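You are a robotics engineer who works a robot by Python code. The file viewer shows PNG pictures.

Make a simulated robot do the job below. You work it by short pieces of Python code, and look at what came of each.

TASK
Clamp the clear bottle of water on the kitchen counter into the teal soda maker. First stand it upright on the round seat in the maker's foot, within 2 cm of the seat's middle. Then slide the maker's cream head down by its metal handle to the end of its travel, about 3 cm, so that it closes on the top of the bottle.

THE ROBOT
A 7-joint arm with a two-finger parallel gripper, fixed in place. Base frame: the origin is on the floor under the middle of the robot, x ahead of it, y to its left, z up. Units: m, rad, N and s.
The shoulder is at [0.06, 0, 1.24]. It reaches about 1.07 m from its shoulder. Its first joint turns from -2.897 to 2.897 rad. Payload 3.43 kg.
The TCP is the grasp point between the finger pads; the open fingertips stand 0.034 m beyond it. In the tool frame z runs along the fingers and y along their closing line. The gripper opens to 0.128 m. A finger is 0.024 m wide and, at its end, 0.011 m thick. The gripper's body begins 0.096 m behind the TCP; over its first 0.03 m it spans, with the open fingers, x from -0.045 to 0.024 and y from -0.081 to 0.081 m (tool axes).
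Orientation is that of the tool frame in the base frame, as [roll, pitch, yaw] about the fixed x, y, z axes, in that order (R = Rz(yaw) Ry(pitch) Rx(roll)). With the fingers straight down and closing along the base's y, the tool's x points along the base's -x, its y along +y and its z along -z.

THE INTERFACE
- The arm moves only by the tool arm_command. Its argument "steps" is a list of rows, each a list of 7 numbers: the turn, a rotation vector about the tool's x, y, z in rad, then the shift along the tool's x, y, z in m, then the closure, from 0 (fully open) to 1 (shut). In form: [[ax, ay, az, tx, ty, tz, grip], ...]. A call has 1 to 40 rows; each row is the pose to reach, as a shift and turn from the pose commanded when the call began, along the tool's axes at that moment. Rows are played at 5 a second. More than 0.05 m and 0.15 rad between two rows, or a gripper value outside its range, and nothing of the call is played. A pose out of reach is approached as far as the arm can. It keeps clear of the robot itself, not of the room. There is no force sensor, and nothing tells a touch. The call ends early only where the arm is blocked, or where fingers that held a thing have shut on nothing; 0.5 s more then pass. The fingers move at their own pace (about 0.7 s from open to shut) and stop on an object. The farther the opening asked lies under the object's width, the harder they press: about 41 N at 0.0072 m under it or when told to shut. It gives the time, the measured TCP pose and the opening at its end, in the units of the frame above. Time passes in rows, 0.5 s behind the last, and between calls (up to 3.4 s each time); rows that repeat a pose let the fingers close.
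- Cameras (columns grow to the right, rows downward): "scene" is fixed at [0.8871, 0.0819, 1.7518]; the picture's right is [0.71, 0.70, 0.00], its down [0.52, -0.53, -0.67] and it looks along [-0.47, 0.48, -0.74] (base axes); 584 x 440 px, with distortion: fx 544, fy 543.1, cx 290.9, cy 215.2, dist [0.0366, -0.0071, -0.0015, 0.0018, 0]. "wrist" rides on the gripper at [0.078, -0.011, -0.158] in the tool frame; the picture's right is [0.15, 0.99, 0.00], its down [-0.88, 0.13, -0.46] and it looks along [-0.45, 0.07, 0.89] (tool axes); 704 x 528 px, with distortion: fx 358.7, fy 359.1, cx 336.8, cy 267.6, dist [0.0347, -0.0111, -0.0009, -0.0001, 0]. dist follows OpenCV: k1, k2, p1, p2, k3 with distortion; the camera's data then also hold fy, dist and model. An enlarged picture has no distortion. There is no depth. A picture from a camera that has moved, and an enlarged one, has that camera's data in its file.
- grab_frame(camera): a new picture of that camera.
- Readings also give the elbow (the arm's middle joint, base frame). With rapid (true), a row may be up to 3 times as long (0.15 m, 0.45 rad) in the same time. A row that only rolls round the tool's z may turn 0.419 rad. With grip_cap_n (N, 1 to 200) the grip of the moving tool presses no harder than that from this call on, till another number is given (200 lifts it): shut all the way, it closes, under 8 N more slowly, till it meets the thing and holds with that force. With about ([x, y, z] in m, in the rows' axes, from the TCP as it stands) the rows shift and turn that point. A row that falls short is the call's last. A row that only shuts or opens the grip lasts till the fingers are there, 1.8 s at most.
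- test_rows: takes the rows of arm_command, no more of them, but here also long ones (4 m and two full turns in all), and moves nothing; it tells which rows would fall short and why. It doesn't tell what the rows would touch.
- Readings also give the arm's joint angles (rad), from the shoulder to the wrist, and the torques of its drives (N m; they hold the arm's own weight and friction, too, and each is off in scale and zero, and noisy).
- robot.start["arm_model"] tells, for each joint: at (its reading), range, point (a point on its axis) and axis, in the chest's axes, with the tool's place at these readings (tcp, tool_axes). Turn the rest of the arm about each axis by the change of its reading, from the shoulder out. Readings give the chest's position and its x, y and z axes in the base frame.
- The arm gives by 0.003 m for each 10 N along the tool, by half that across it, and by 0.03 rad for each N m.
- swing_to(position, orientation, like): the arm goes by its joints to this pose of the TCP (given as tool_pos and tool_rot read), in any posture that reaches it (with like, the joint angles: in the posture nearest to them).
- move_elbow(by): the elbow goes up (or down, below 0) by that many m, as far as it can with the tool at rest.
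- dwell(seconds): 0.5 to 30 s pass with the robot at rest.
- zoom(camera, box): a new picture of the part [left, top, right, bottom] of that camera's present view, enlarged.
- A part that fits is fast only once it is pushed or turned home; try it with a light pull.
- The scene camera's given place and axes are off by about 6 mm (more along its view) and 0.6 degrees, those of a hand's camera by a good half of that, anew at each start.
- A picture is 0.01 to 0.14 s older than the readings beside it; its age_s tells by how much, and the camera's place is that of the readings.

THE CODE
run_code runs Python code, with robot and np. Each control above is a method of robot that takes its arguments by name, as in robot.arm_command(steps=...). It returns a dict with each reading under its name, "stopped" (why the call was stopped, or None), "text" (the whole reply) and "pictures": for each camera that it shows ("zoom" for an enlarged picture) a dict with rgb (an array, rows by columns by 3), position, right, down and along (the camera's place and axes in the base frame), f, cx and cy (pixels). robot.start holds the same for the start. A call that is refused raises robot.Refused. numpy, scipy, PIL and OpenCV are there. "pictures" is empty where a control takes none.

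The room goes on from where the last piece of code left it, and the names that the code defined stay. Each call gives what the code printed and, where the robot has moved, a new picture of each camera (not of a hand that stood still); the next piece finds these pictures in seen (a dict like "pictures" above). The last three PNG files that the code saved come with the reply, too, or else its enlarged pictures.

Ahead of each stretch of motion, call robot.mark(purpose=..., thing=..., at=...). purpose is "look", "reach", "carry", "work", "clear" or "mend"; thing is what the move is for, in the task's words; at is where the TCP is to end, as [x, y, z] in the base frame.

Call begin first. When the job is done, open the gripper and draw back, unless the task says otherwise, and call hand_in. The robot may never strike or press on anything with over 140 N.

Request:
begin()

```text
The code runs in /workdir/runs/start0.
t: 0.0
tool_pos: [0.208, 0.4959, 1.3013]
tool_rot: [-3.14, 0.001, -3.141]
opening: 0.128
joint angles: [-0.431, 1.922, -1.145, 1.691, -1.145, 1.922, -0.866]
joint torques: [0.24, 24.98, 10.32, -2.41, 0.07, -0.19, 0.15]
elbow: [0.4106, 0.2047, 1.4053]
chest position: [0.0598, 0.0008, 1.2399]
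chest axes: [[1.0, -0.0002, 0.0001], [0.0002, 1.0, -0.0001], [-0.0001, 0.0001, 1.0]]
at 0 s; pictures: scene, wrist
```

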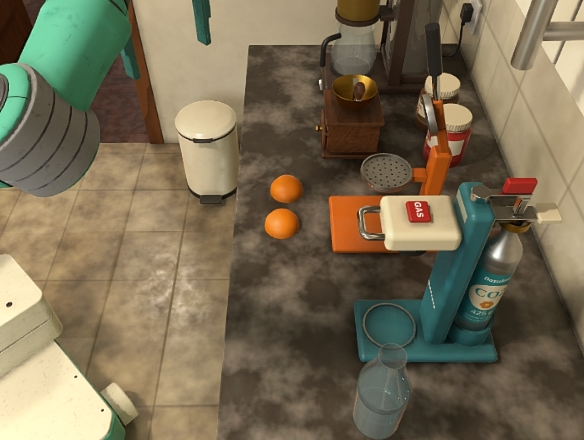

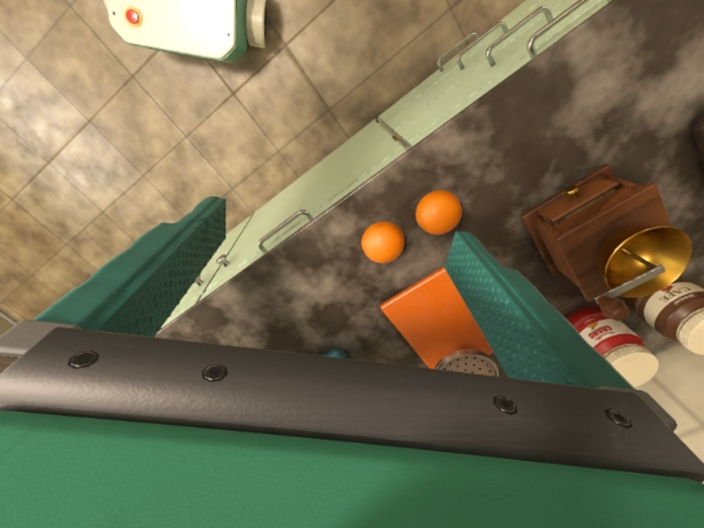

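```python
import pprint
s=robot.start
print({k:v for k,v in s.items() if k not in('pictures',)})
for c,p in s['pictures'].items():
    print(c,{k:v for k,v in p.items() if k!='rgb'})
z1=robot.zoom(camera='scene',box=[330,150,570,380])
z2=robot.zoom(camera='scene',box=[320,290,470,440])
z3=robot.zoom(camera='scene',box=[340,170,480,270])
print(z1['text']); print({k:v for k,v in z1['pictures']['zoom'].items() if k!='rgb'}, z1['pictures']['zoom']['rgb'].shape)
```

```text
{'stopped': None, 'text': 't: 0.0\ntool_pos: [0.208, 0.4959, 1.3013]\ntool_rot: [-3.14, 0.001, -3.141]\nopening: 0.128\njoint angles: [-0.431, 1.922, -1.145, 1.691, -1.145, 1.922, -0.866]\njoint torques: [0.24, 24.98, 10.32, -2.41, 0.07, -0.19, 0.15]\nelbow: [0.4106, 0.2047, 1.4053]\nchest position: [0.0598, 0.0008, 1.2399]\nchest axes: [[1.0, -0.0002, 0.0001], [0.0002, 1.0, -0.0001], [-0.0001, 0.0001, 1.0]]', 't': 0.0, 'tool_pos': [0.208, 0.4959, 1.3013], 'tool_rot': [-3.14, 0.001, -3.141], 'opening': 0.128, 'joint angles': [-0.431, 1.922, -1.145, 1.691, -1.145, 1.922, -0.866], 'joint torques': [0.24, 24.98, 10.32, -2.41, 0.07, -0.19, 0.15], 'elbow': [0.4106, 0.2047, 1.4053], 'chest position': [0.0598, 0.0008, 1.2399], 'chest axes': [[1.0, -0.0002, 0.0001], [0.0002, 1.0, -0.0001], [-0.0001, 0.0001, 1.0]], 'arm_model': {'at': [-0.4311, 1.92126, -1.14563, 1.69157, -1.14546, 1.92126, -0.86603], 'range': [[-2.86234, 2.86234], [-1.46608, 2.16421], [-2.56563, 2.56563], [0.03491, 2.56563], [-2.86234, 2.86234], [-2.00713, 2.00713], [-3.00197, 3.00197]], 'point': [[0.0001, -0.0001, 0.1002], [0.0001, -0.0001, 0.0002], [0.1114, 0.0511, 0.0449], [0.3503, 0.2016, 0.1651], [0.3071, 0.3094, 0.2231], [0.1477, 0.4969, 0.3131], [0.1477, 0.4969, 0.2431]], 'axis': [[-0.0001, 0.0001, -1.0], [0.4178, -0.9085, -0.0001], [0.8533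, 0.3924, 0.3433], [-0.1117, -0.5056, 0.8555], [-0.6083, 0.7156, 0.3434], [-0.7619, -0.6477, 0.0], [-0.0001, 0.0001, -1.0]], 'slides': [False, False, False, False, False, False, False], 'tcp': [0.1477, 0.4969, 0.0621], 'tool_axes': [[-1.0, 0.0002, 0.0001], [0.0002, 1.0, 0.0001], [-0.0001, 0.0001, -1.0]]}}
scene {'position': array([0.8871, 0.0819, 1.7518]), 'right': array([0.7117, 0.7024, 0.    ]), 'down': array([ 0.5225, -0.5295, -0.6683]), 'along': array([-0.4694,  0.4757, -0.7439]), 'f': 544.0, 'cx': 290.9, 'cy': 215.2, 'fy': 543.1, 'dist': array([ 0.0366, -0.0071, -0.0015,  0.0018,  0.    ]), 'model': 'radial', 'age_s': 0.095}
wrist {'position': array([0.1302, 0.4864, 1.4592]), 'right': array([-1.473e-01,  9.891e-01, -7.000e-04]), 'down': array([0.8806, 0.1315, 0.4553]), 'along': array([ 0.4504,  0.0664, -0.8903]), 'f': 358.7, 'cx': 336.8, 'cy': 267.6, 'fy': 359.1, 'dist': array([ 0.0347, -0.0111, -0.0009, -0.0001,  0.    ]), 'model': 'radial', 'age_s': 0.04}
1.93 times; it has an f, cx and cy of its own
{'position': array([0.8871, 0.0819, 1.7518]), 'right': array([0.7117, 0.7024, 0.    ]), 'down': array([ 0.5225, -0.5295, -0.6683]), 'along': array([-0.4694,  0.4757, -0.7439]), 'f': 1047.6, 'cx': 9.4, 'cy': 125.5, 'age_s': 0.095} (443, 584, 3)
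at 0 s; pictures: 002_zoom.png, 003_zoom.png, 004_zoom.png
```

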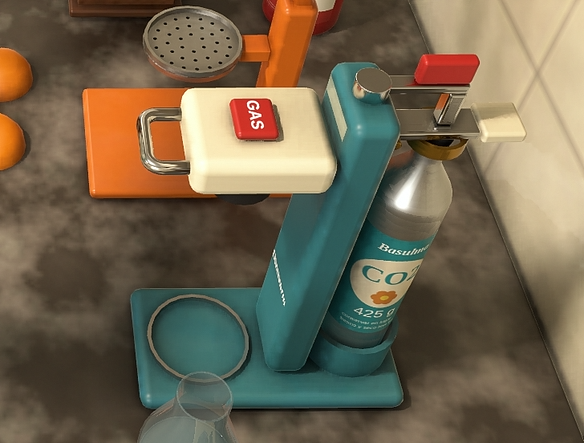

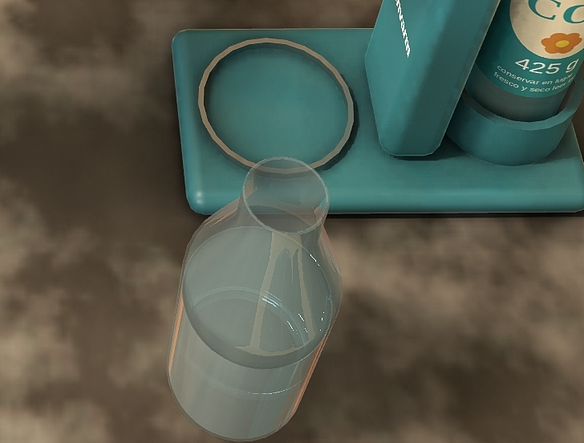

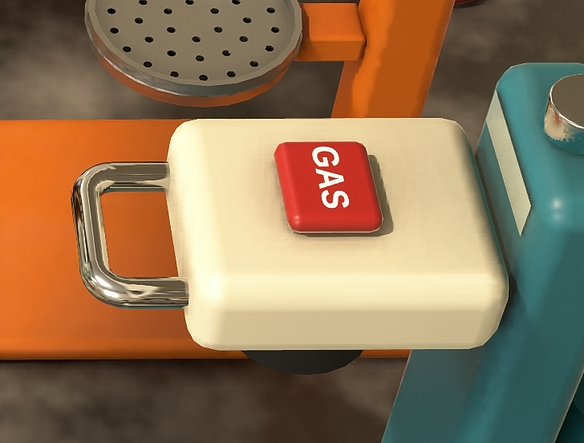

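```python
import cv2
from PIL import Image, ImageDraw
from scipy.spatial.transform import Rotation as Rot
def ray(p,u,v):
    f=p['f'];fy=p.get('fy',f)
    if p.get('dist') is not None:
        K=np.array([[f,0,p['cx']],[0,fy,p['cy']],[0,0,1.]])
        x,y=cv2.undistortPoints(np.array([[[u,v]]],float),K,np.array(p['dist'],float))[0,0]
    else: x,y=(u-p['cx'])/f,(v-p['cy'])/fy
    d=x*np.array(p['right'])+y*np.array(p['down'])+np.array(p['along'])
    return np.array(p['position']),d/np.linalg.norm(d)
def proj(p,P):
    P=np.atleast_2d(P)-np.array(p['position'])
    c=np.stack([P@p['right'],P@p['down'],P@p['along']],1)
    f=p['f'];fy=p.get('fy',f)
    K=np.array([[f,0,p['cx']],[0,fy,p['cy']],[0,0,1.]])
    d=np.array(p['dist'],float) if p.get('dist') is not None else np.zeros(5)
    return cv2.projectPoints(c,np.zeros(3),np.zeros(3),K,d)[0][:,0]
def onz(p,u,v,z):
    o,d=ray(p,u,v);return o+d*(z-o[2])/d[2]
def tri(*obs):
    A=np.zeros((3,3));b=np.zeros(3);rs=[]
    for p,u,v in obs:
        o,d=ray(p,u,v);M=np.eye(3)-np.outer(d,d);A+=M;b+=M@o;rs.append((o,M))
    X=np.linalg.solve(A,b)
    return X,[round(float(np.linalg.norm(M@(X-o))),4) for o,M in rs]
S0=s['pictures']['scene'];W0=s['pictures']['wrist']
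print(tri((S0,286.5,188.5),(W0,438.5,212)))
print(tri((S0,281.5,223),(W0,383,242)))
print(tri((S0,329.5,197),(W0,444,267)))
print(tri((S0,333,250),(W0,381,305)))
def crop(p,box,k,name):
    im=Image.fromarray(p['rgb']).crop(box);im=im.resize((im.width*k,im.height*k),Image.BICUBIC);im.save(name)
zw=robot.zoom(camera='wrist',box=[340,170,540,370])['pictures']['zoom']
zs=robot.zoom(camera='scene',box=[230,150,400,280])['pictures']['zoom']
zw2=robot.zoom(camera='wrist',box=[500,130,704,390])['pictures']['zoom']
```

```text
(array([0.28848883, 0.67502704, 0.90192142]), [0.0002, 0.0002])
(array([0.35245201, 0.59694185, 0.9020522 ]), [0.0008, 0.0008])
(array([0.37975038, 0.71029753, 0.91300923]), [0.0026, 0.0026])
(array([0.47585564, 0.61882972, 0.90214499]), [0.001, 0.001])
at 0 s; pictures: 005_zoom.png, 006_zoom.png, 007_zoom.png
```

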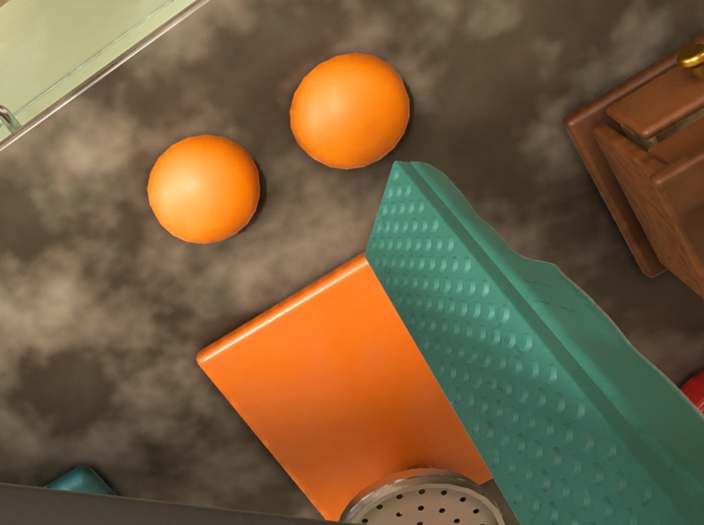

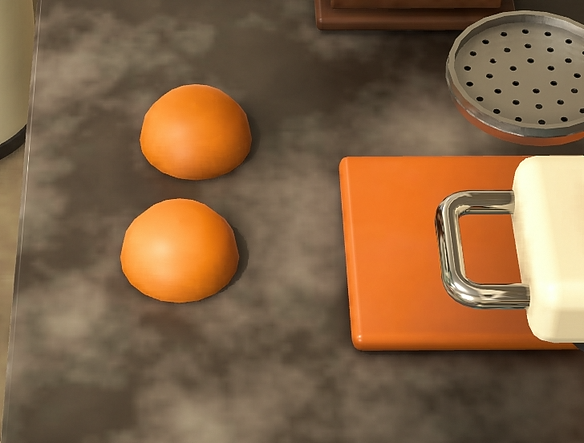

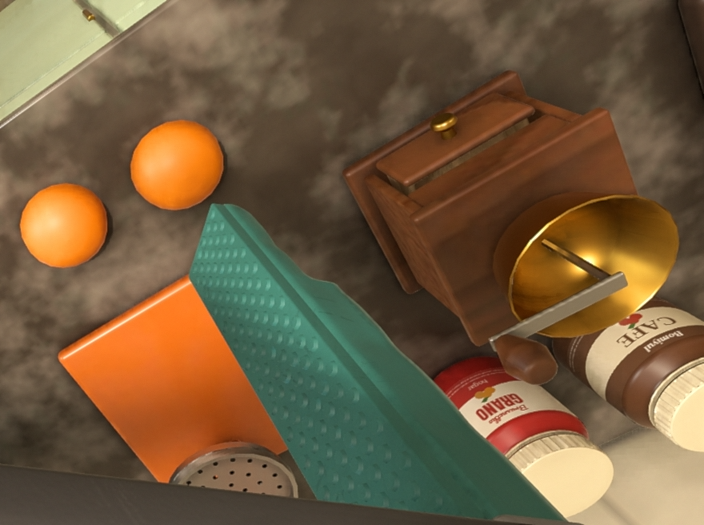

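```python
Z1,Z2,Z3=[z['pictures']['zoom'] for z in (z1,z2,z3)]
for z in (0.87,0.88,0.89,0.90):
    a=onz(zs,41,0,z);b=onz(zs,2,440,z);c=onz(zw,0,150,z);d=onz(zw,210,0,z)
    t=(b-a)/np.linalg.norm(b-a);n=np.array([-t[1],t[0],0])
    print(z,t,(c-a)@n,(d-a)@n)
print('grinder base corner',tri((zs,316,27),(zw2,345,175)))
print('foot corner',tri((Z2,177,34),(zw,84,467)))
for z in (0.90,0.91,0.92):
    print(z,'ring',[onz(Z2,u,v,z).round(4) for u,v in [(198,100),(357,110),(272,39),(283,173)]])
    print('  foot',[onz(Z1,u,v,z).round(4) for u,v in [(130,289),(140,400),(403,396)]])
for z in (0.88,0.89):
    print('bottle base',[onz(Z2,u,v,z).round(4) for u,v in [(168,375),(305,395),(235,443)]])
Z4=robot.zoom(camera='scene',box=[335,335,435,440])['pictures']['zoom']
Z5=robot.zoom(camera='scene',box=[345,285,465,375])['pictures']['zoom']
Z6=robot.zoom(camera='scene',box=[430,160,570,270])['pictures']['zoom']
```

```text
0.87 [ 0.70400786 -0.71019218  0.        ] 0.013206979654510528 0.012908028526834174
0.88 [ 0.70400786 -0.71019218  0.        ] 0.00936393264437179 0.009070055364755176
0.89 [ 0.70400786 -0.71019218  0.        ] 0.005520885634233001 0.005232082202676073
0.9 [ 7.04007859e-01 -7.10192181e-01  2.99422635e-16] 0.0016778386240941976 0.0013941090405968912
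grinder base corner (array([0.27625158, 0.80688478, 0.90202997]), [0.0031, 0.0031])
foot corner (array([0.5857501 , 0.55528549, 0.90438406]), [0.0005, 0.0005])
0.9 ring [array([0.6235, 0.5312, 0.9   ]), array([0.6958, 0.5929, 0.9   ]), array([0.6286, 0.5969, 0.9   ]), array([0.6898, 0.5285, 0.9   ])]
  foot [array([0.5799, 0.5578, 0.9   ]), array([0.6612, 0.4754, 0.9   ]), array([0.8247, 0.6422, 0.9   ])]
0.91 ring [array([0.6266, 0.526 , 0.91  ]), array([0.698 , 0.5869, 0.91  ]), array([0.6316, 0.5908, 0.91  ]), array([0.6921, 0.5233, 0.91  ])]
  foot [array([0.5835, 0.5522, 0.91  ]), array([0.6638, 0.4708, 0.91  ]), array([0.8255, 0.6357, 0.91  ])]
0.92 ring [array([0.6297, 0.5207, 0.92  ]), array([0.7003, 0.5809, 0.92  ]), array([0.6347, 0.5848, 0.92  ]), array([0.6944, 0.518 , 0.92  ])]
  foot [array([0.5871, 0.5467, 0.92  ]), array([0.6665, 0.4661, 0.92  ]), array([0.8262, 0.6291, 0.92  ])]
bottle base [array([0.7151, 0.3979, 0.88  ]), array([0.775 , 0.4416, 0.88  ]), array([0.7641, 0.395 , 0.88  ])]
bottle base [array([0.7171, 0.3943, 0.89  ]), array([0.7763, 0.4375, 0.89  ]), array([0.7655, 0.3914, 0.89  ])]
at 0 s; pictures: 008_zoom.png, 009_zoom.png, 010_zoom.png
```

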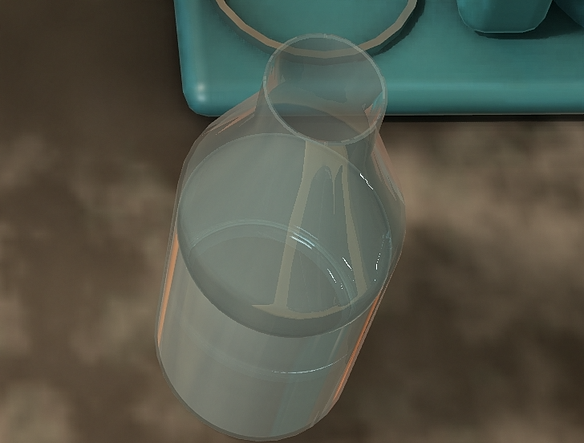

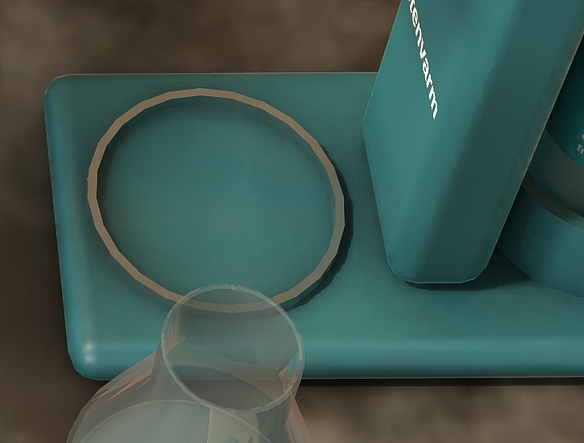

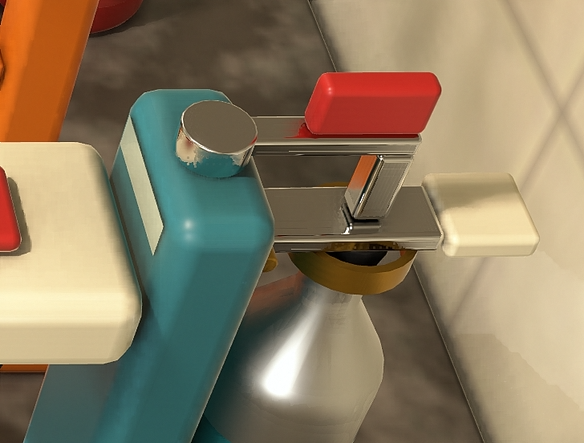

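```python
from scipy.optimize import least_squares
def circ(p,pts,z):
    P=np.array([onz(p,u,v,z)[:2] for u,v in pts])
    r=least_squares(lambda x:np.linalg.norm(P-x[:2],axis=1)-x[2],[*P.mean(0),.03])
    return r.x.round(4),round(float(np.abs(r.fun).max()),4)
base=[(157,350),(165,385),(190,415),(225,435),(265,441),(300,432),(325,412)]
rim=[(264,80),(280,46),(318,34),(360,48),(386,98),(372,130),(335,143),(290,128)]
water=[(177,218),(200,160),(265,133),(392,245),(372,303),(300,336),(225,313)]
ring=[(87,185),(105,131),(140,101),(204,88),(270,104),(322,148),(345,213),(330,268),(297,298),(135,278),(98,230)]
for z in (0.88,0.89,0.90): print('base',z,circ(Z4,base,z))
for z in (1.0,1.02,1.04,1.06): print('water',z,circ(Z4,water,z))
for z in (1.06,1.08,1.1,1.12,1.14): print('rim',z,circ(Z4,rim,z))
for z in (0.91,.92,.93): print('ring',z,circ(Z5,ring,z))
e1=np.array([0.704,0.710,0]);e1/=np.linalg.norm(e1);e2=np.array([-e1[1],e1[0],0]);ez=np.array([0,0,1.])
def L(P): return np.array([P@e1,P@e2,P[2]])
def G(a,b,z): return a*e1+b*e2+z*ez
print('seat',L(np.array([*circ(Z5,ring,.92)[0][:2],.92])))
for z in (1.16,1.18,1.2,1.22,1.24):
    print(z,'handle',[L(onz(Z3,u,v,z)).round(4) for u,v in [(88,235),(168,176),(186,293)]],'gas',L(onz(Z3,325,182,z)).round(4))
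print('TCP',L(np.array(s['tool_pos'])),'shoulder',L(np.array([.06,0,1.24])),'cam',L(S0['position']),'edge',L(onz(zs,41,0,.9)))
crop(S0,(292,0,584,220),4,'a.png');crop(S0,(0,0,292,220),4,'b.png')
```

```text
base 0.88 (array([0.7404, 0.4225, 0.0357]), 0.0006)
base 0.89 (array([0.742 , 0.4186, 0.0353]), 0.0006)
base 0.9 (array([0.7437, 0.4147, 0.0349]), 0.0006)
water 1.0 (array([0.744 , 0.4151, 0.0364]), 0.0004)
water 1.02 (array([0.7478, 0.4062, 0.0354]), 0.0004)
water 1.04 (array([0.7516, 0.3973, 0.0345]), 0.0004)
water 1.06 (array([0.7554, 0.3885, 0.0335]), 0.0004)
rim 1.06 (array([0.7345, 0.4368, 0.0197]), 0.0003)
rim 1.08 (array([0.7389, 0.4266, 0.0191]), 0.0003)
rim 1.1 (array([0.7433, 0.4163, 0.0186]), 0.0003)
rim 1.12 (array([0.7477, 0.4061, 0.018 ]), 0.0003)
rim 1.14 (array([0.7521, 0.3958, 0.0174]), 0.0003)
ring 0.91 (array([0.6611, 0.5566, 0.0461]), 0.0004)
ring 0.92 (array([0.6638, 0.551 , 0.0456]), 0.0004)
ring 0.93 (array([0.6664, 0.5453, 0.045 ]), 0.0004)
seat [ 0.85864714 -0.08340584  0.92      ]
1.16 handle [array([ 0.7893, -0.0574,  1.16  ]), array([ 0.8201, -0.0303,  1.16  ]), array([ 0.8197, -0.0836,  1.16  ])] gas [ 0.8748 -0.0337  1.16  ]
1.18 handle [array([ 0.7857, -0.0748,  1.18  ]), array([ 0.8155, -0.0486,  1.18  ]), array([ 0.8151, -0.1001,  1.18  ])] gas [ 0.8683 -0.0519  1.18  ]
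1.2 handle [array([ 0.7821, -0.0922,  1.2   ]), array([ 0.8108, -0.0669,  1.2   ]), array([ 0.8105, -0.1166,  1.2   ])] gas [ 0.8618 -0.0701  1.2   ]
1.22 handle [array([ 0.7785, -0.1096,  1.22  ]), array([ 0.8062, -0.0852,  1.22  ]), array([ 0.8058, -0.1331,  1.22  ])] gas [ 0.8553 -0.0883  1.22  ]
1.24 handle [array([ 0.7749, -0.127 ,  1.24  ]), array([ 0.8015, -0.1035,  1.24  ]), array([ 0.8012, -0.1496,  1.24  ])] gas [ 0.8488 -0.1065  1.24  ]
TCP [0.49859181 0.20146221 1.3013    ] shoulder [ 0.042246   -0.04260605  1.24      ] cam [ 0.68276436 -0.57226467  1.7518    ] edge [0.5760163  0.40097109 0.9       ]
at 0 s; pictures: a.png, b.png
```

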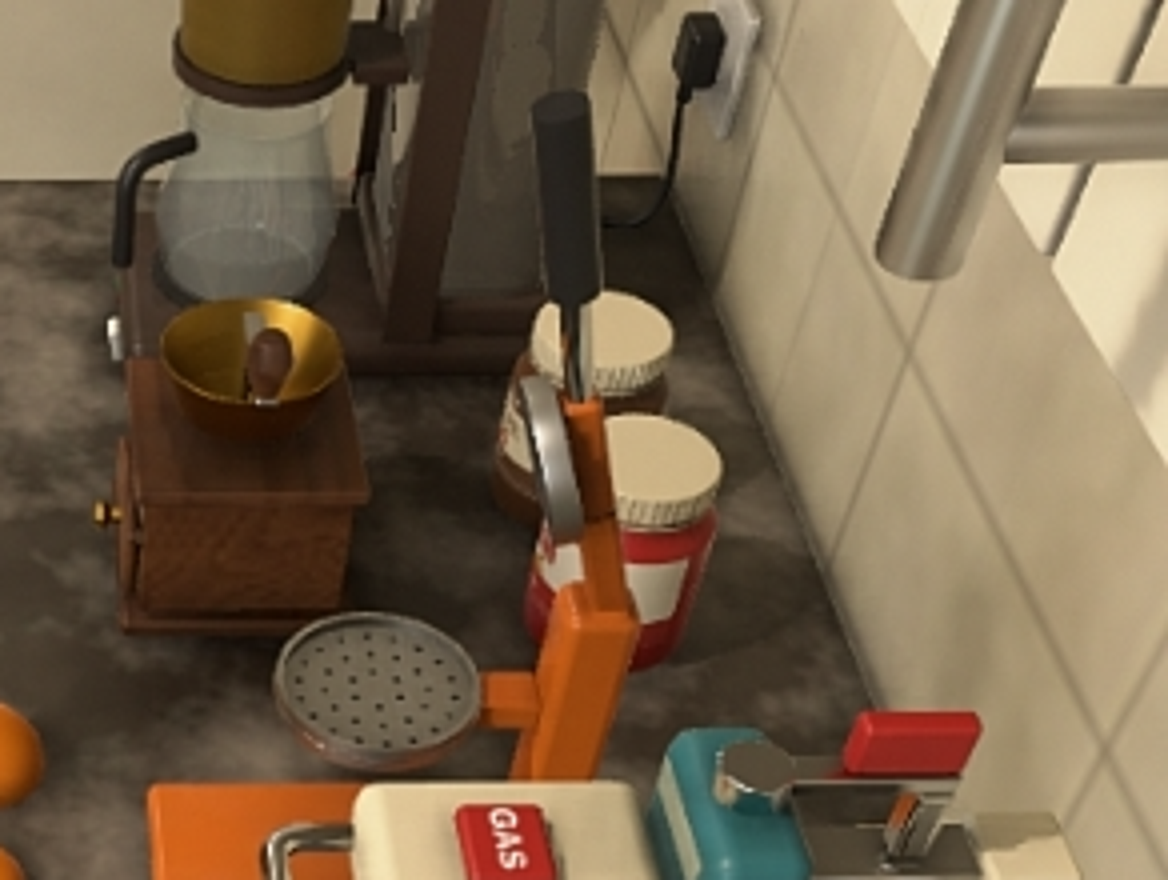

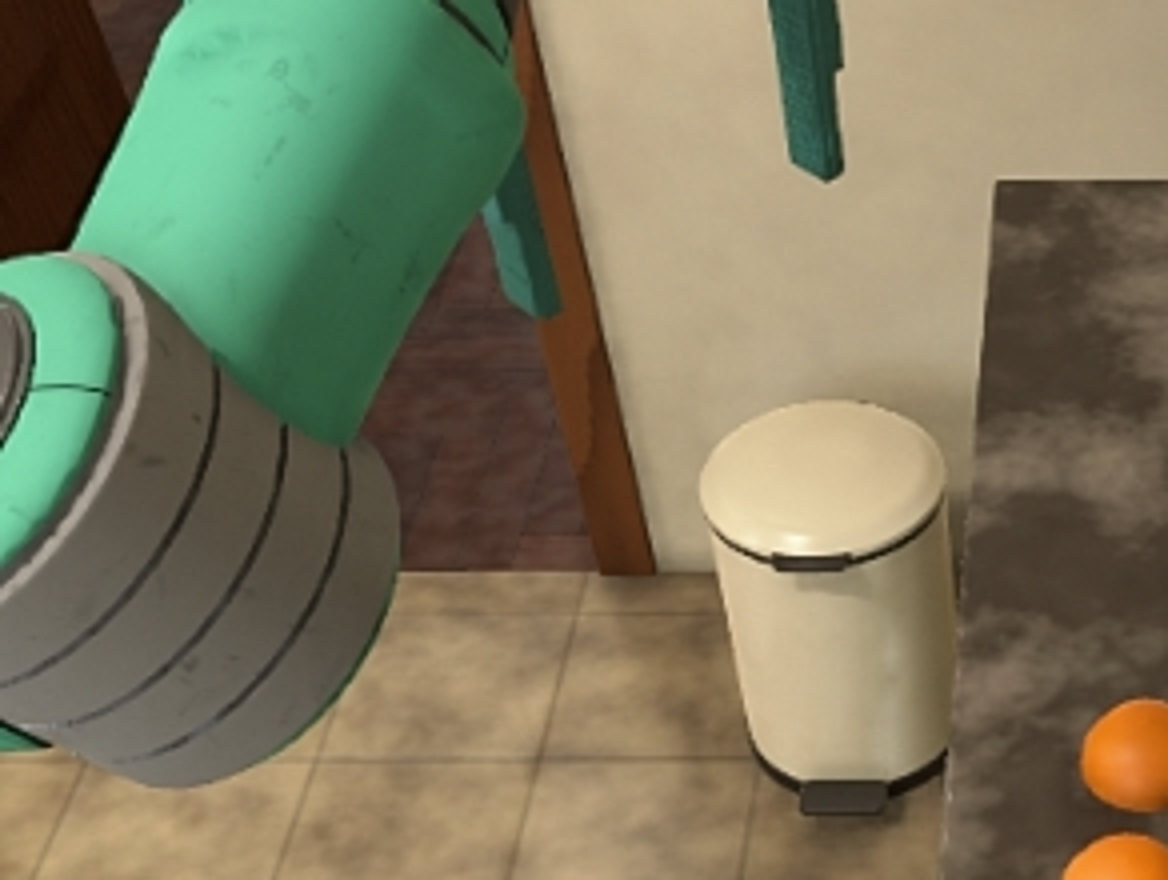

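```python
from scipy.spatial.transform import Slerp
from scipy.interpolate import CubicSpline
cmdP=np.array([0.2078,0.4965,1.3017]);cmdR=Rot.from_matrix(np.diag([-1.,1,-1]))
def ori(pitch,yaw=0,roll=0):
    p,y=np.radians([pitch,yaw])
    h=np.cos(y)*e1+np.sin(y)*e2
    z=np.cos(p)*h-np.sin(p)*ez; x=np.sin(p)*h+np.cos(p)*ez
    return Rot.from_matrix(np.stack([x,np.cross(z,x),z],1))*Rot.from_rotvec([0,0,np.radians(roll)])
def ease(n):
    t=np.arange(1,n+1)/n; return t*t*(3-2*t)
def bez(pts,t):
    pts=[np.array(p,float) for p in pts]
    while len(pts)>1: pts=[(1-t)*a+t*b for a,b in zip(pts[:-1],pts[1:])]
    return pts[0]
def path(ctrl,R1,n,g,P0=None,R0=None):
    P0=cmdP if P0 is None else P0;R0=cmdR if R0 is None else R0
    sl=Slerp([0,1],Rot.concatenate([R0,R1]))
    return [(bez([P0]+list(ctrl),t),sl(min(t,1)),g) for t in ease(n)]
def rows(poses):
    return [[*map(float,(cmdR.inv()*R).as_rotvec()),*map(float,cmdR.inv().apply(P-cmdP)),float(g)] for P,R,g in poses]
log=[]
def go(poses,**kw):
    global cmdP,cmdR
    r=robot.arm_command(steps=rows(poses),**kw)
    print(r['text'])
    if r['stopped'] is None: cmdP,cmdR=poses[-1][0].copy(),poses[-1][1]
    else: print('STOPPED',r['stopped'])
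    print('meas L',L(np.array(r['tool_pos'])).round(4),'cmd L',L(cmdP).round(4),'rot err',(cmdR.inv()*Rot.from_euler('xyz',r['tool_rot'])).as_rotvec().round(4))
    log.append(r);return r
p1=path([G(0.58,-0.13,1.16)],ori(15),18,0)
print(robot.test_rows(steps=rows(p1+[(G(.70,-.235,1.02),ori(15),0),(G(.818,-.235,.98),ori(15),0),(G(.78,-.15,1.01),ori(15),0),(G(.859,-.083,1.01),ori(15),0),(G(.72,-.083,1.02),ori(15),0),(G(.72,-.083,1.19),ori(0,0,90),0),(G(.77,-.083,1.19),ori(0,0,90),0),(G(.77,-.083,1.15),ori(0,0,90),0)]))['text'])
```

```text
would fall short: row 14, 15, 16, 17, 18, 21, 22, 23, 24, 25, 26 (row 14: joint 4 at its end (1 is at the shoulder); short by 0.011 m and 0.087 rad; another posture of the arm reaches the last pose)
at 0 s; pictures: scene, wrist
```

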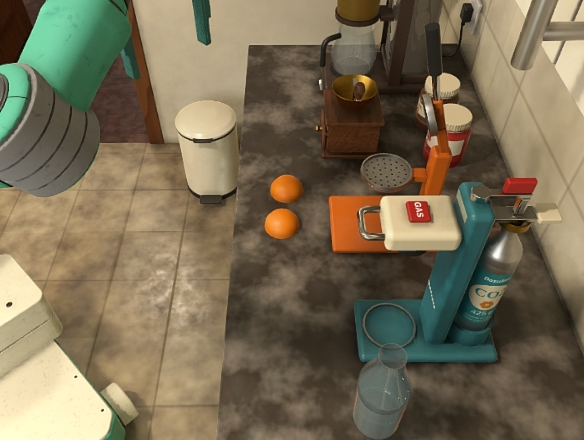

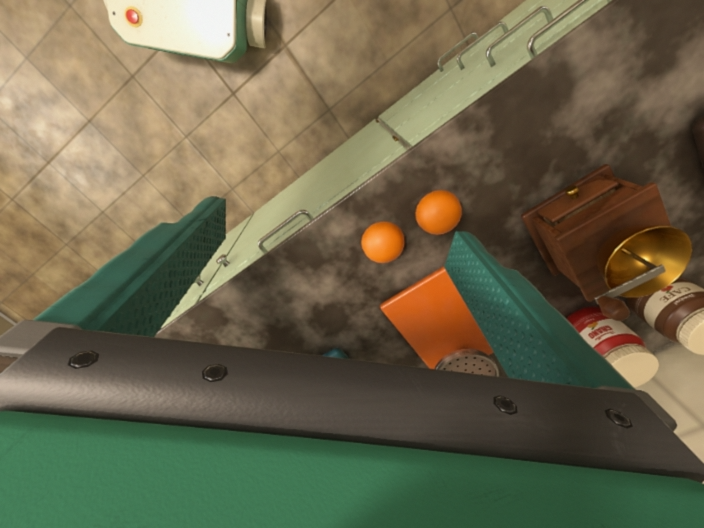

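```python
am=s['arm_model'];q0=np.array(am['at']);PT=np.array(am['point']);AX=np.array(am['axis']);AX/=np.linalg.norm(AX,axis=1)[:,None];RG=np.array(am['range']);CH=np.array([.06,0,1.24])
def fk(q):
    R=np.eye(3);t=np.zeros(3);pts=[]
    for i in range(7):
        pts.append(R@PT[i]+t+CH)
        Ri=Rot.from_rotvec(AX[i]*(q[i]-q0[i])).as_matrix()
        t=t+R@(PT[i]-Ri@PT[i]);R=R@Ri
    return R@np.array(am['tcp'])+t+CH,R@np.array(am['tool_axes']).T,pts
def ik(P,R,qs,w=1e-3):
    def f(q):
        p,r,_=fk(q);return np.r_[p-P,0.3*(Rot.from_matrix(r)*R.inv()).as_rotvec(),w*(q-qs)]
    r=least_squares(f,np.clip(qs,RG[:,0]+1e-3,RG[:,1]-1e-3),bounds=(RG[:,0],RG[:,1]))
    return r.x,np.linalg.norm(r.fun[:6])
def sim(poses,q,every=1):
    for i,(P,R,g) in enumerate(poses):
        q,e=ik(P,R,q);pts=fk(q)[2]
        if i%every==0 or i==len(poses)-1: print(i+1,L(P).round(3),q.round(2),round(e,4),'elb',L(pts[3]).round(2),'wr',L(pts[5]).round(2),round(np.linalg.norm(pts[5]-CH),3))
    return q
rest=[(G(.70,-.235,1.02),ori(15),0),(G(.818,-.235,.98),ori(15),0),(G(.78,-.15,1.01),ori(15),0),(G(.859,-.083,1.01),ori(15),0),(G(.72,-.083,1.02),ori(15),0),(G(.72,-.083,1.19),ori(0,0,0),0),(G(.77,-.083,1.19),ori(0,0,0),0),(G(.77,-.083,1.15),ori(0,0,0),0)]
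q=sim(p1,q0,2);q=sim(rest,q)
```

```text
1 [0.5   0.199 1.3  ] [-0.42  1.92 -1.14  1.71 -1.15  1.91 -0.85] 0.0 elb [ 0.43 -0.16  1.4 ] wr [0.5  0.2  1.55] 0.601
3 [0.505 0.177 1.291] [-0.31  1.88 -1.1   1.8  -1.18  1.82 -0.74] 0.0 elb [ 0.42 -0.2   1.39] wr [0.49 0.15 1.54] 0.574
5 [0.514 0.139 1.275] [-0.14  1.79 -1.04  1.96 -1.27  1.68 -0.56] 0.0 elb [ 0.4  -0.27  1.36] wr [0.47 0.08 1.51] 0.525
7 [0.526 0.09  1.254] [ 0.05  1.66 -1.    2.15 -1.44  1.53 -0.31] 0.0 elb [ 0.35 -0.34  1.3 ] wr [ 0.44 -0.    1.47] 0.462
9 [0.539 0.036 1.231] [ 0.23  1.48 -1.    2.34 -1.69  1.42 -0.04] 0.0 elb [ 0.3  -0.4   1.22] wr [ 0.4  -0.07  1.41] 0.399
11 [ 0.553 -0.018  1.208] [ 0.36  1.28 -1.04  2.48 -2.01  1.39  0.23] 0.0 elb [ 0.24 -0.41  1.13] wr [ 0.37 -0.11  1.35] 0.348
13 [ 0.565 -0.067  1.187] [ 0.44  1.06 -1.1   2.56 -2.34  1.41  0.42] 0.0 elb [ 0.2  -0.4   1.04] wr [ 0.34 -0.13  1.29] 0.318
15 [ 0.574 -0.105  1.17 ] [ 0.38  0.77 -1.01  2.57 -2.6   1.5   0.4 ] 0.0058 elb [ 0.2  -0.32  0.94] wr [ 0.34 -0.14  1.25] 0.314
17 [ 0.579 -0.127  1.161] [ 0.2   0.54 -0.79  2.57 -2.77  1.55  0.28] 0.0059 elb [ 0.2  -0.23  0.88] wr [ 0.34 -0.13  1.23] 0.314
18 [ 0.58 -0.13  1.16] [ 0.11  0.49 -0.68  2.57 -2.8   1.57  0.23] 0.0056 elb [ 0.21 -0.21  0.87] wr [ 0.34 -0.13  1.23] 0.314
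1 [ 0.7   -0.235  1.02 ] [ 0.22  0.35 -0.68  2.09 -2.68  1.04 -0.12] 0.0 elb [ 0.16 -0.18  0.84] wr [ 0.46 -0.24  1.08] 0.483
2 [ 0.818 -0.235  0.98 ] [ 0.04  0.52 -0.66  1.71 -2.72  0.8  -0.05] 0.0 elb [ 0.23 -0.21  0.88] wr [ 0.58 -0.24  1.04] 0.6
3 [ 0.78 -0.15  1.01] [-0.69  0.37  0.15  1.93 -2.86  1.02 -0.27] 0.0056 elb [ 0.23 -0.07  0.85] wr [ 0.54 -0.16  1.07] 0.534
4 [ 0.859 -0.083  1.01 ] [-0.74  0.49  0.11  1.7  -2.86  0.89 -0.26] 0.03 elb [ 0.28 -0.06  0.88] wr [ 0.62 -0.12  1.07] 0.604
5 [ 0.72  -0.083  1.02 ] [-1.69  0.55  1.33  2.14 -2.86  1.15 -0.74] 0.0248 elb [0.22 0.12 0.88] wr [ 0.47 -0.1   1.07] 0.468
6 [ 0.72  -0.083  1.19 ] [-1.61  0.83  1.24  2.23 -2.86  1.2  -0.89] 0.0196 elb [0.29 0.17 0.96] wr [ 0.47 -0.1   1.17] 0.435
7 [ 0.77  -0.083  1.19 ] [-1.53  0.84  1.16  2.09 -2.86  1.12 -0.89] 0.0217 elb [0.31 0.16 0.96] wr [ 0.52 -0.1   1.17] 0.485
8 [ 0.77  -0.083  1.15 ] [-1.66  1.    1.41  2.07 -2.86  1.11 -1.15] 0.0087 elb [0.31 0.21 1.01] wr [ 0.52 -0.09  1.14] 0.489
at 0 s; pictures: none, as the robot has not moved
```

```python
def T(poses): print(robot.test_rows(steps=rows(poses))['text'])
for pit in (15,20):
    p1=path([G(0.64,0.02,1.24),G(0.66,-0.20,1.12)],ori(pit),18,0)
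    rest=[(G(.71,-.235,1.02),ori(pit),0),(G(.818,-.235,.98),ori(pit),0),(G(.78,-.15,1.01),ori(pit),0),(G(.859,-.083,1.01),ori(pit),0),(G(.72,-.083,1.03),ori(pit),0)]
    T(p1+rest)
    for roll in (0,90,-90):
        T(p1+rest+[(G(.72,-.083,1.19),ori(0,0,roll),0),(G(.77,-.083,1.19),ori(0,0,roll),0),(G(.77,-.083,1.15),ori(0,0,roll),0)])
    q=sim(p1,q0,3);q=sim(rest,q)
```

```text
would fall short: row 21, 22, 23 (row 21: joint 5 at its end (1 is at the shoulder); short by 0.02 m and 0.0 rad; another posture of the arm reaches the last pose)
would fall short: row 21, 22, 23, 24, 25, 26 (row 21: joint 5 at its end (1 is at the shoulder); short by 0.02 m and 0.0 rad; another posture of the arm reaches the last pose)
would fall short: row 21, 22, 23, 24, 25, 26 (row 21: joint 5 at its end (1 is at the shoulder); short by 0.02 m and 0.0 rad; another posture of the arm reaches the last pose)
would fall short: row 21, 22, 23, 24, 25, 26 (row 21: joint 5 at its end (1 is at the shoulder); short by 0.02 m and 0.0 rad; another posture of the arm reaches the last pose)
1 [0.501 0.199 1.301] [-0.42  1.92 -1.14  1.7  -1.15  1.91 -0.86] 0.0 elb [ 0.43 -0.16  1.4 ] wr [0.5  0.2  1.55] 0.603
4 [0.533 0.155 1.285] [-0.24  1.83 -1.08  1.82 -1.24  1.76 -0.72] 0.0 elb [ 0.41 -0.23  1.37] wr [0.51 0.11 1.53] 0.57
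7 [0.58  0.075 1.254] [ 0.04  1.64 -1.03  2.01 -1.47  1.53 -0.45] 0.0 elb [ 0.36 -0.34  1.29] wr [ 0.5  -0.02  1.47] 0.509
10 [ 0.622 -0.023  1.21 ] [ 0.29  1.35 -1.05  2.21 -1.86  1.33 -0.1 ] 0.0 elb [ 0.28 -0.4   1.17] wr [ 0.46 -0.13  1.37] 0.444
13 [ 0.648 -0.118  1.163] [ 0.44  1.01 -1.1   2.3  -2.33  1.24  0.2 ] 0.0 elb [ 0.2  -0.39  1.02] wr [ 0.43 -0.18  1.26] 0.41
16 [ 0.658 -0.185  1.128] [ 0.49  0.76 -1.11  2.31 -2.65  1.19  0.36] 0.0 elb [ 0.17 -0.33  0.94] wr [ 0.42 -0.2   1.2 ] 0.408
18 [ 0.66 -0.2   1.12] [ 0.5   0.7  -1.11  2.3  -2.71  1.18  0.4 ] 0.0 elb [ 0.16 -0.32  0.92] wr [ 0.42 -0.2   1.18] 0.411
1 [ 0.71  -0.235  1.02 ] [ 0.56  0.6  -1.2   2.06 -2.73  0.9   0.25] 0.0 elb [ 0.14 -0.29  0.89] wr [ 0.47 -0.24  1.08] 0.492
2 [ 0.818 -0.235  0.98 ] [ 0.3   0.71 -1.11  1.71 -2.78  0.7   0.32] 0.0 elb [ 0.21 -0.29  0.92] wr [ 0.58 -0.24  1.04] 0.6
3 [ 0.78 -0.15  1.01] [-0.67  0.37  0.13  1.93 -2.86  1.02 -0.26] 0.0056 elb [ 0.23 -0.07  0.85] wr [ 0.54 -0.16  1.07] 0.534
4 [ 0.859 -0.083  1.01 ] [-0.74  0.49  0.11  1.7  -2.86  0.89 -0.26] 0.03 elb [ 0.28 -0.06  0.88] wr [ 0.62 -0.12  1.07] 0.604
5 [ 0.72  -0.083  1.03 ] [-1.57  0.45  1.13  2.15 -2.86  1.15 -0.59] 0.027 elb [0.21 0.08 0.86] wr [ 0.47 -0.11  1.08] 0.465
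would fall short: row 21, 22, 23 (row 21: joint 5 at its end (1 is at the shoulder); short by 0.014 m and 0.0 rad; another posture of the arm reaches the last pose)
would fall short: row 21, 22, 23, 24, 25, 26 (row 21: joint 5 at its end (1 is at the shoulder); short by 0.014 m and 0.0 rad; another posture of the arm reaches the last pose)
would fall short: row 21, 22, 23, 24, 25, 26 (row 21: joint 5 at its end (1 is at the shoulder); short by 0.014 m and 0.0 rad; another posture of the arm reaches the last pose)
would fall short: row 21, 22, 23, 24, 25, 26 (row 21: joint 5 at its end (1 is at the shoulder); short by 0.014 m and 0.0 rad; another posture of the arm reaches the last pose)
1 [0.501 0.199 1.301] [-0.42  1.92 -1.14  1.7  -1.15  1.91 -0.86] 0.0 elb [ 0.43 -0.16  1.4 ] wr [0.5  0.2  1.55] 0.603
4 [0.533 0.155 1.285] [-0.24  1.84 -1.09  1.81 -1.24  1.77 -0.71] 0.0 elb [ 0.41 -0.23  1.37] wr [0.51 0.11 1.53] 0.572
7 [0.58  0.075 1.254] [ 0.03  1.67 -1.04  2.   -1.45  1.54 -0.43] 0.0 elb [ 0.36 -0.33  1.3 ] wr [ 0.5  -0.01  1.47] 0.515
10 [ 0.622 -0.023  1.21 ] [ 0.27  1.4  -1.07  2.18 -1.83  1.35 -0.06] 0.0 elb [ 0.28 -0.4   1.19] wr [ 0.47 -0.12  1.38] 0.452
13 [ 0.648 -0.118  1.163] [ 0.43  1.09 -1.12  2.28 -2.27  1.28  0.26] 0.0 elb [ 0.21 -0.4   1.06] wr [ 0.43 -0.18  1.28] 0.417
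16 [ 0.658 -0.185  1.128] [ 0.49  0.87 -1.14  2.3  -2.59  1.26  0.45] 0.0 elb [ 0.18 -0.36  0.97] wr [ 0.42 -0.2   1.22] 0.413
18 [ 0.66 -0.2   1.12] [ 0.5   0.82 -1.14  2.29 -2.65  1.25  0.49] 0.0 elb [ 0.17 -0.35  0.96] wr [ 0.42 -0.2   1.21] 0.414
1 [ 0.71  -0.235  1.02 ] [ 0.55  0.71 -1.24  2.07 -2.7   0.98  0.34] 0.0 elb [ 0.15 -0.32  0.92] wr [ 0.47 -0.24  1.11] 0.491
2 [ 0.818 -0.235  0.98 ] [ 0.31  0.8  -1.17  1.71 -2.74  0.79  0.38] 0.0 elb [ 0.22 -0.31  0.95] wr [ 0.58 -0.24  1.07] 0.599
3 [ 0.78 -0.15  1.01] [ 0.18  0.62 -1.01  1.93 -2.86  1.02  0.33] 0.005 elb [ 0.22 -0.25  0.9 ] wr [ 0.54 -0.16  1.1 ] 0.534
4 [ 0.859 -0.083  1.01 ] [ 0.1   1.16 -1.46  1.7  -2.86  0.89  1.  ] 0.0189 elb [ 0.32 -0.33  1.07] wr [ 0.63 -0.09  1.11] 0.604
5 [ 0.72  -0.083  1.03 ] [ 0.33  0.86 -1.35  2.15 -2.86  1.15  0.71] 0.0254 elb [ 0.22 -0.33  0.96] wr [ 0.49 -0.11  1.13] 0.465
at 0 s; pictures: scene, wrist
```

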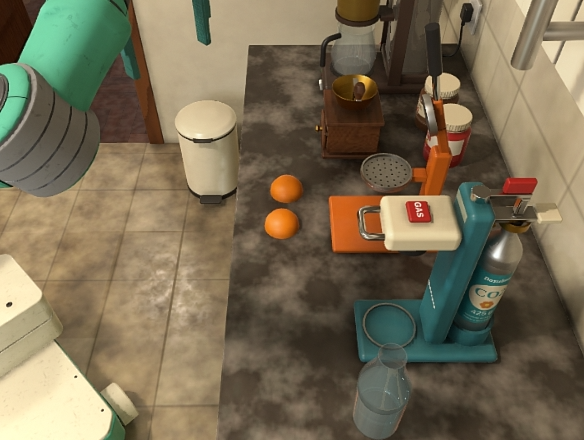

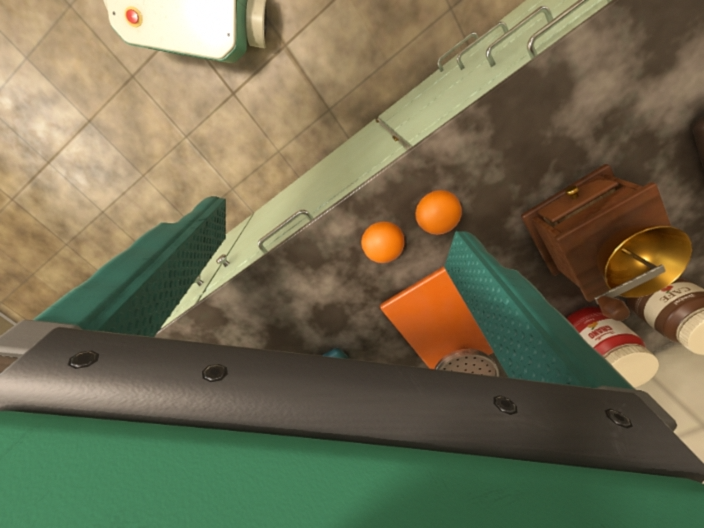

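```python
def ik_el(P,R,qs,zel):
    def f(q):
        p,r,pts=fk(q);return np.r_[p-P,0.3*(Rot.from_matrix(r)*R.inv()).as_rotvec(),0.1*(pts[3][2]-zel)]
    r=least_squares(f,qs,bounds=(RG[:,0],RG[:,1]));return r.x,np.linalg.norm(r.fun)
for tgt,pit in ((G(0.64,-0.22,1.13),15),):
  for zel in (1.2,1.3,1.4,1.5):
    q1,e=ik_el(tgt,ori(pit),np.array([.5,1.8,-1.8,2.3,0,-1.2,-1.3]),zel)
    print('zel',zel,q1.round(2),round(e,5))
    A=fk(q0)[0];u=(tgt-A)/np.linalg.norm(tgt-A)
    for t in np.linspace(0,1,9)[1:]:
        p,r,pts=fk(q0+t*(q1-q0));d=p-A
        print('  ',L(p).round(3),'dev',round(np.linalg.norm(d-(d@u)*u),3),'z',L(r[:,2]).round(2),'elb',L(pts[3]).round(2))
```

```text
zel 1.2 [ 0.73  1.49 -1.65  2.33  0.23 -0.85 -1.81] 0.0
   [0.488 0.219 1.265] dev 0.042 z [-0.16  0.3  -0.94] elb [ 0.42 -0.21  1.38]
   [0.485 0.232 1.257] dev 0.054 z [-0.24  0.6  -0.76] elb [ 0.4  -0.27  1.36]
   [0.505 0.23  1.272] dev 0.039 z [-0.18  0.85 -0.5 ] elb [ 0.37 -0.32  1.33]
   [0.551 0.2   1.293] dev 0.048 z [ 0.04  0.97 -0.23] elb [ 0.33 -0.37  1.3 ]
   [0.61  0.132 1.299] dev 0.09 z [ 0.37  0.93 -0.02] elb [ 0.28 -0.41  1.28]
   [0.661 0.027 1.275] dev 0.111 z [0.7  0.71 0.05] elb [ 0.23 -0.44  1.25]
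   [ 0.677 -0.098  1.216] dev 0.085 z [ 0.93  0.37 -0.04] elb [ 0.17 -0.46  1.23]
   [ 0.64 -0.22  1.13] dev 0.0 z [ 0.97  0.   -0.26] elb [ 0.1  -0.47  1.2 ]
zel 1.3 [ 0.69  1.73 -1.8   2.33  0.07 -0.81 -1.44] 0.0
   [0.492 0.218 1.264] dev 0.042 z [-0.13  0.26 -0.96] elb [ 0.42 -0.2   1.39]
   [0.493 0.229 1.247] dev 0.061 z [-0.19  0.54 -0.82] elb [ 0.4  -0.26  1.38]
   [0.511 0.228 1.248] dev 0.061 z [-0.13  0.77 -0.62] elb [ 0.37 -0.31  1.37]
   [0.551 0.203 1.256] dev 0.062 z [ 0.06  0.91 -0.4 ] elb [ 0.33 -0.35  1.35]
   [0.605 0.144 1.257] dev 0.083 z [ 0.35  0.91 -0.22] elb [ 0.28 -0.39  1.34]
   [0.654 0.047 1.238] dev 0.098 z [ 0.67  0.74 -0.12] elb [ 0.23 -0.43  1.33]
   [ 0.672 -0.081  1.194] dev 0.076 z [ 0.9   0.41 -0.14] elb [ 0.18 -0.45  1.31]
   [ 0.64 -0.22  1.13] dev 0.0 z [ 0.97  0.   -0.26] elb [ 0.12 -0.47  1.3 ]
zel 1.4 [ 0.61  1.98 -1.97  2.33 -0.13 -0.81 -1.03] 0.0
   [0.497 0.219 1.262] dev 0.043 z [-0.09  0.23 -0.97] elb [ 0.42 -0.2   1.4 ]
   [0.502 0.23  1.237] dev 0.071 z [-0.13  0.46 -0.88] elb [ 0.39 -0.24  1.4 ]
   [0.521 0.229 1.224] dev 0.085 z [-0.08  0.68 -0.73] elb [ 0.36 -0.29  1.4 ]
   [0.557 0.206 1.218] dev 0.092 z [ 0.09  0.82 -0.56] elb [ 0.33 -0.33  1.4 ]
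   [0.606 0.151 1.211] dev 0.101 z [ 0.35  0.85 -0.4 ] elb [ 0.29 -0.36  1.4 ]
   [0.651 0.057 1.195] dev 0.103 z [ 0.64  0.71 -0.29] elb [ 0.25 -0.39  1.4 ]
   [ 0.669 -0.071  1.167] dev 0.076 z [ 0.88  0.41 -0.25] elb [ 0.2  -0.42  1.4 ]
   [ 0.64 -0.22  1.13] dev 0.0 z [ 0.97  0.   -0.26] elb [ 0.15 -0.43  1.4 ]
zel 1.5 [ 0.5   2.16 -2.14  2.33 -0.26 -0.86 -0.74] 0.0035
   [0.5   0.223 1.26 ] dev 0.047 z [-0.06  0.2  -0.98] elb [ 0.41 -0.19  1.41]
   [0.507 0.235 1.227] dev 0.082 z [-0.09  0.41 -0.91] elb [ 0.39 -0.23  1.42]
   [0.527 0.233 1.204] dev 0.105 z [-0.04  0.61 -0.79] elb [ 0.37 -0.27  1.43]
   [0.562 0.209 1.188] dev 0.119 z [ 0.11  0.75 -0.66] elb [ 0.34 -0.3   1.44]
   [0.608 0.154 1.175] dev 0.126 z [ 0.35  0.78 -0.52] elb [ 0.3  -0.33  1.44]
   [0.65  0.061 1.161] dev 0.119 z [ 0.63  0.67 -0.41] elb [ 0.26 -0.36  1.45]
   [ 0.668 -0.068  1.145] dev 0.082 z [ 0.86  0.39 -0.32] elb [ 0.22 -0.38  1.46]
   [ 0.64 -0.22  1.13] dev 0.0 z [ 0.97 -0.   -0.26] elb [ 0.18 -0.39  1.46]
at 0 s; pictures: none, as the robot has not moved
```

```python
tgt=G(0.61,-0.225,1.14);R=ori(15)
q1,e=ik_el(tgt,R,np.array([.5,1.8,-1.8,2.3,0,-1.2,-1.3]),1.32);print(q1.round(2),e)
robot.mark(purpose='reach',thing='clear bottle of water',at=G(.818,-.235,.985).round(4).tolist())
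r=robot.swing_to(position=tgt.tolist(),orientation=R.as_euler('xyz').tolist(),like=q1.tolist())
print(r['text']);cmdP,cmdR=tgt,R
print(L(np.array(r['tool_pos'])),(cmdR.inv()*Rot.from_euler('xyz',r['tool_rot'])).as_rotvec())
```

```text
[ 0.76  1.78 -1.79  2.4   0.05 -0.8  -1.4 ] 1.5980289584657001e-09
t: 4.7
tool_pos: [0.5894, 0.2746, 1.1403]
tool_rot: [3.132, -1.308, 0.8]
opening: 0.128
joint angles: [0.764, 1.782, -1.796, 2.403, 0.051, -0.796, -1.4]
joint torques: [0.82, 22.95, 10.77, 1.17, -1.01, -0.34, 0.14]
elbow: [0.3953, -0.2629, 1.3217]
chest position: [0.0596, 0.0008, 1.2401]
chest axes: [[1.0, 0.0019, -0.0005], [-0.0019, 1.0, 0.0001], [0.0005, -0.0001, 1.0]]
[ 0.60999022 -0.22518758  1.1403    ] [ 0.00041164 -0.00098403 -0.00269072]
at 5 s; pictures: scene, wrist
```

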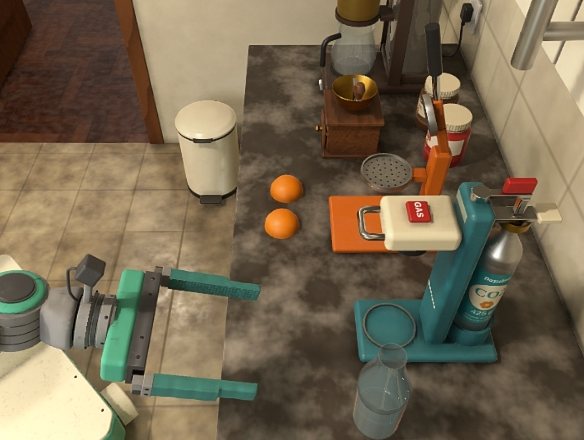

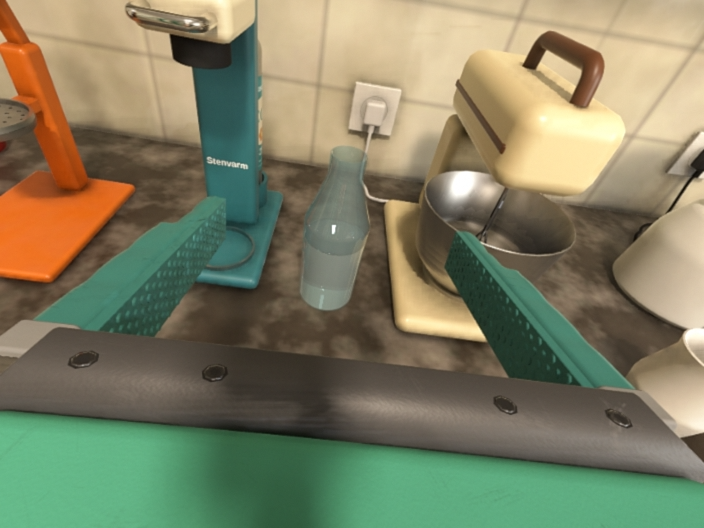

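```python
W1=seen['wrist'];S1=seen['scene']
A1=robot.zoom(camera='wrist',box=[220,135,460,315])['pictures']['zoom']
A2=robot.zoom(camera='wrist',box=[115,0,275,120])['pictures']['zoom']
A3=robot.zoom(camera='wrist',box=[170,180,320,300])['pictures']['zoom']
```

```text
at 5 s; pictures: 024_zoom.png, 025_zoom.png, 026_zoom.png
```

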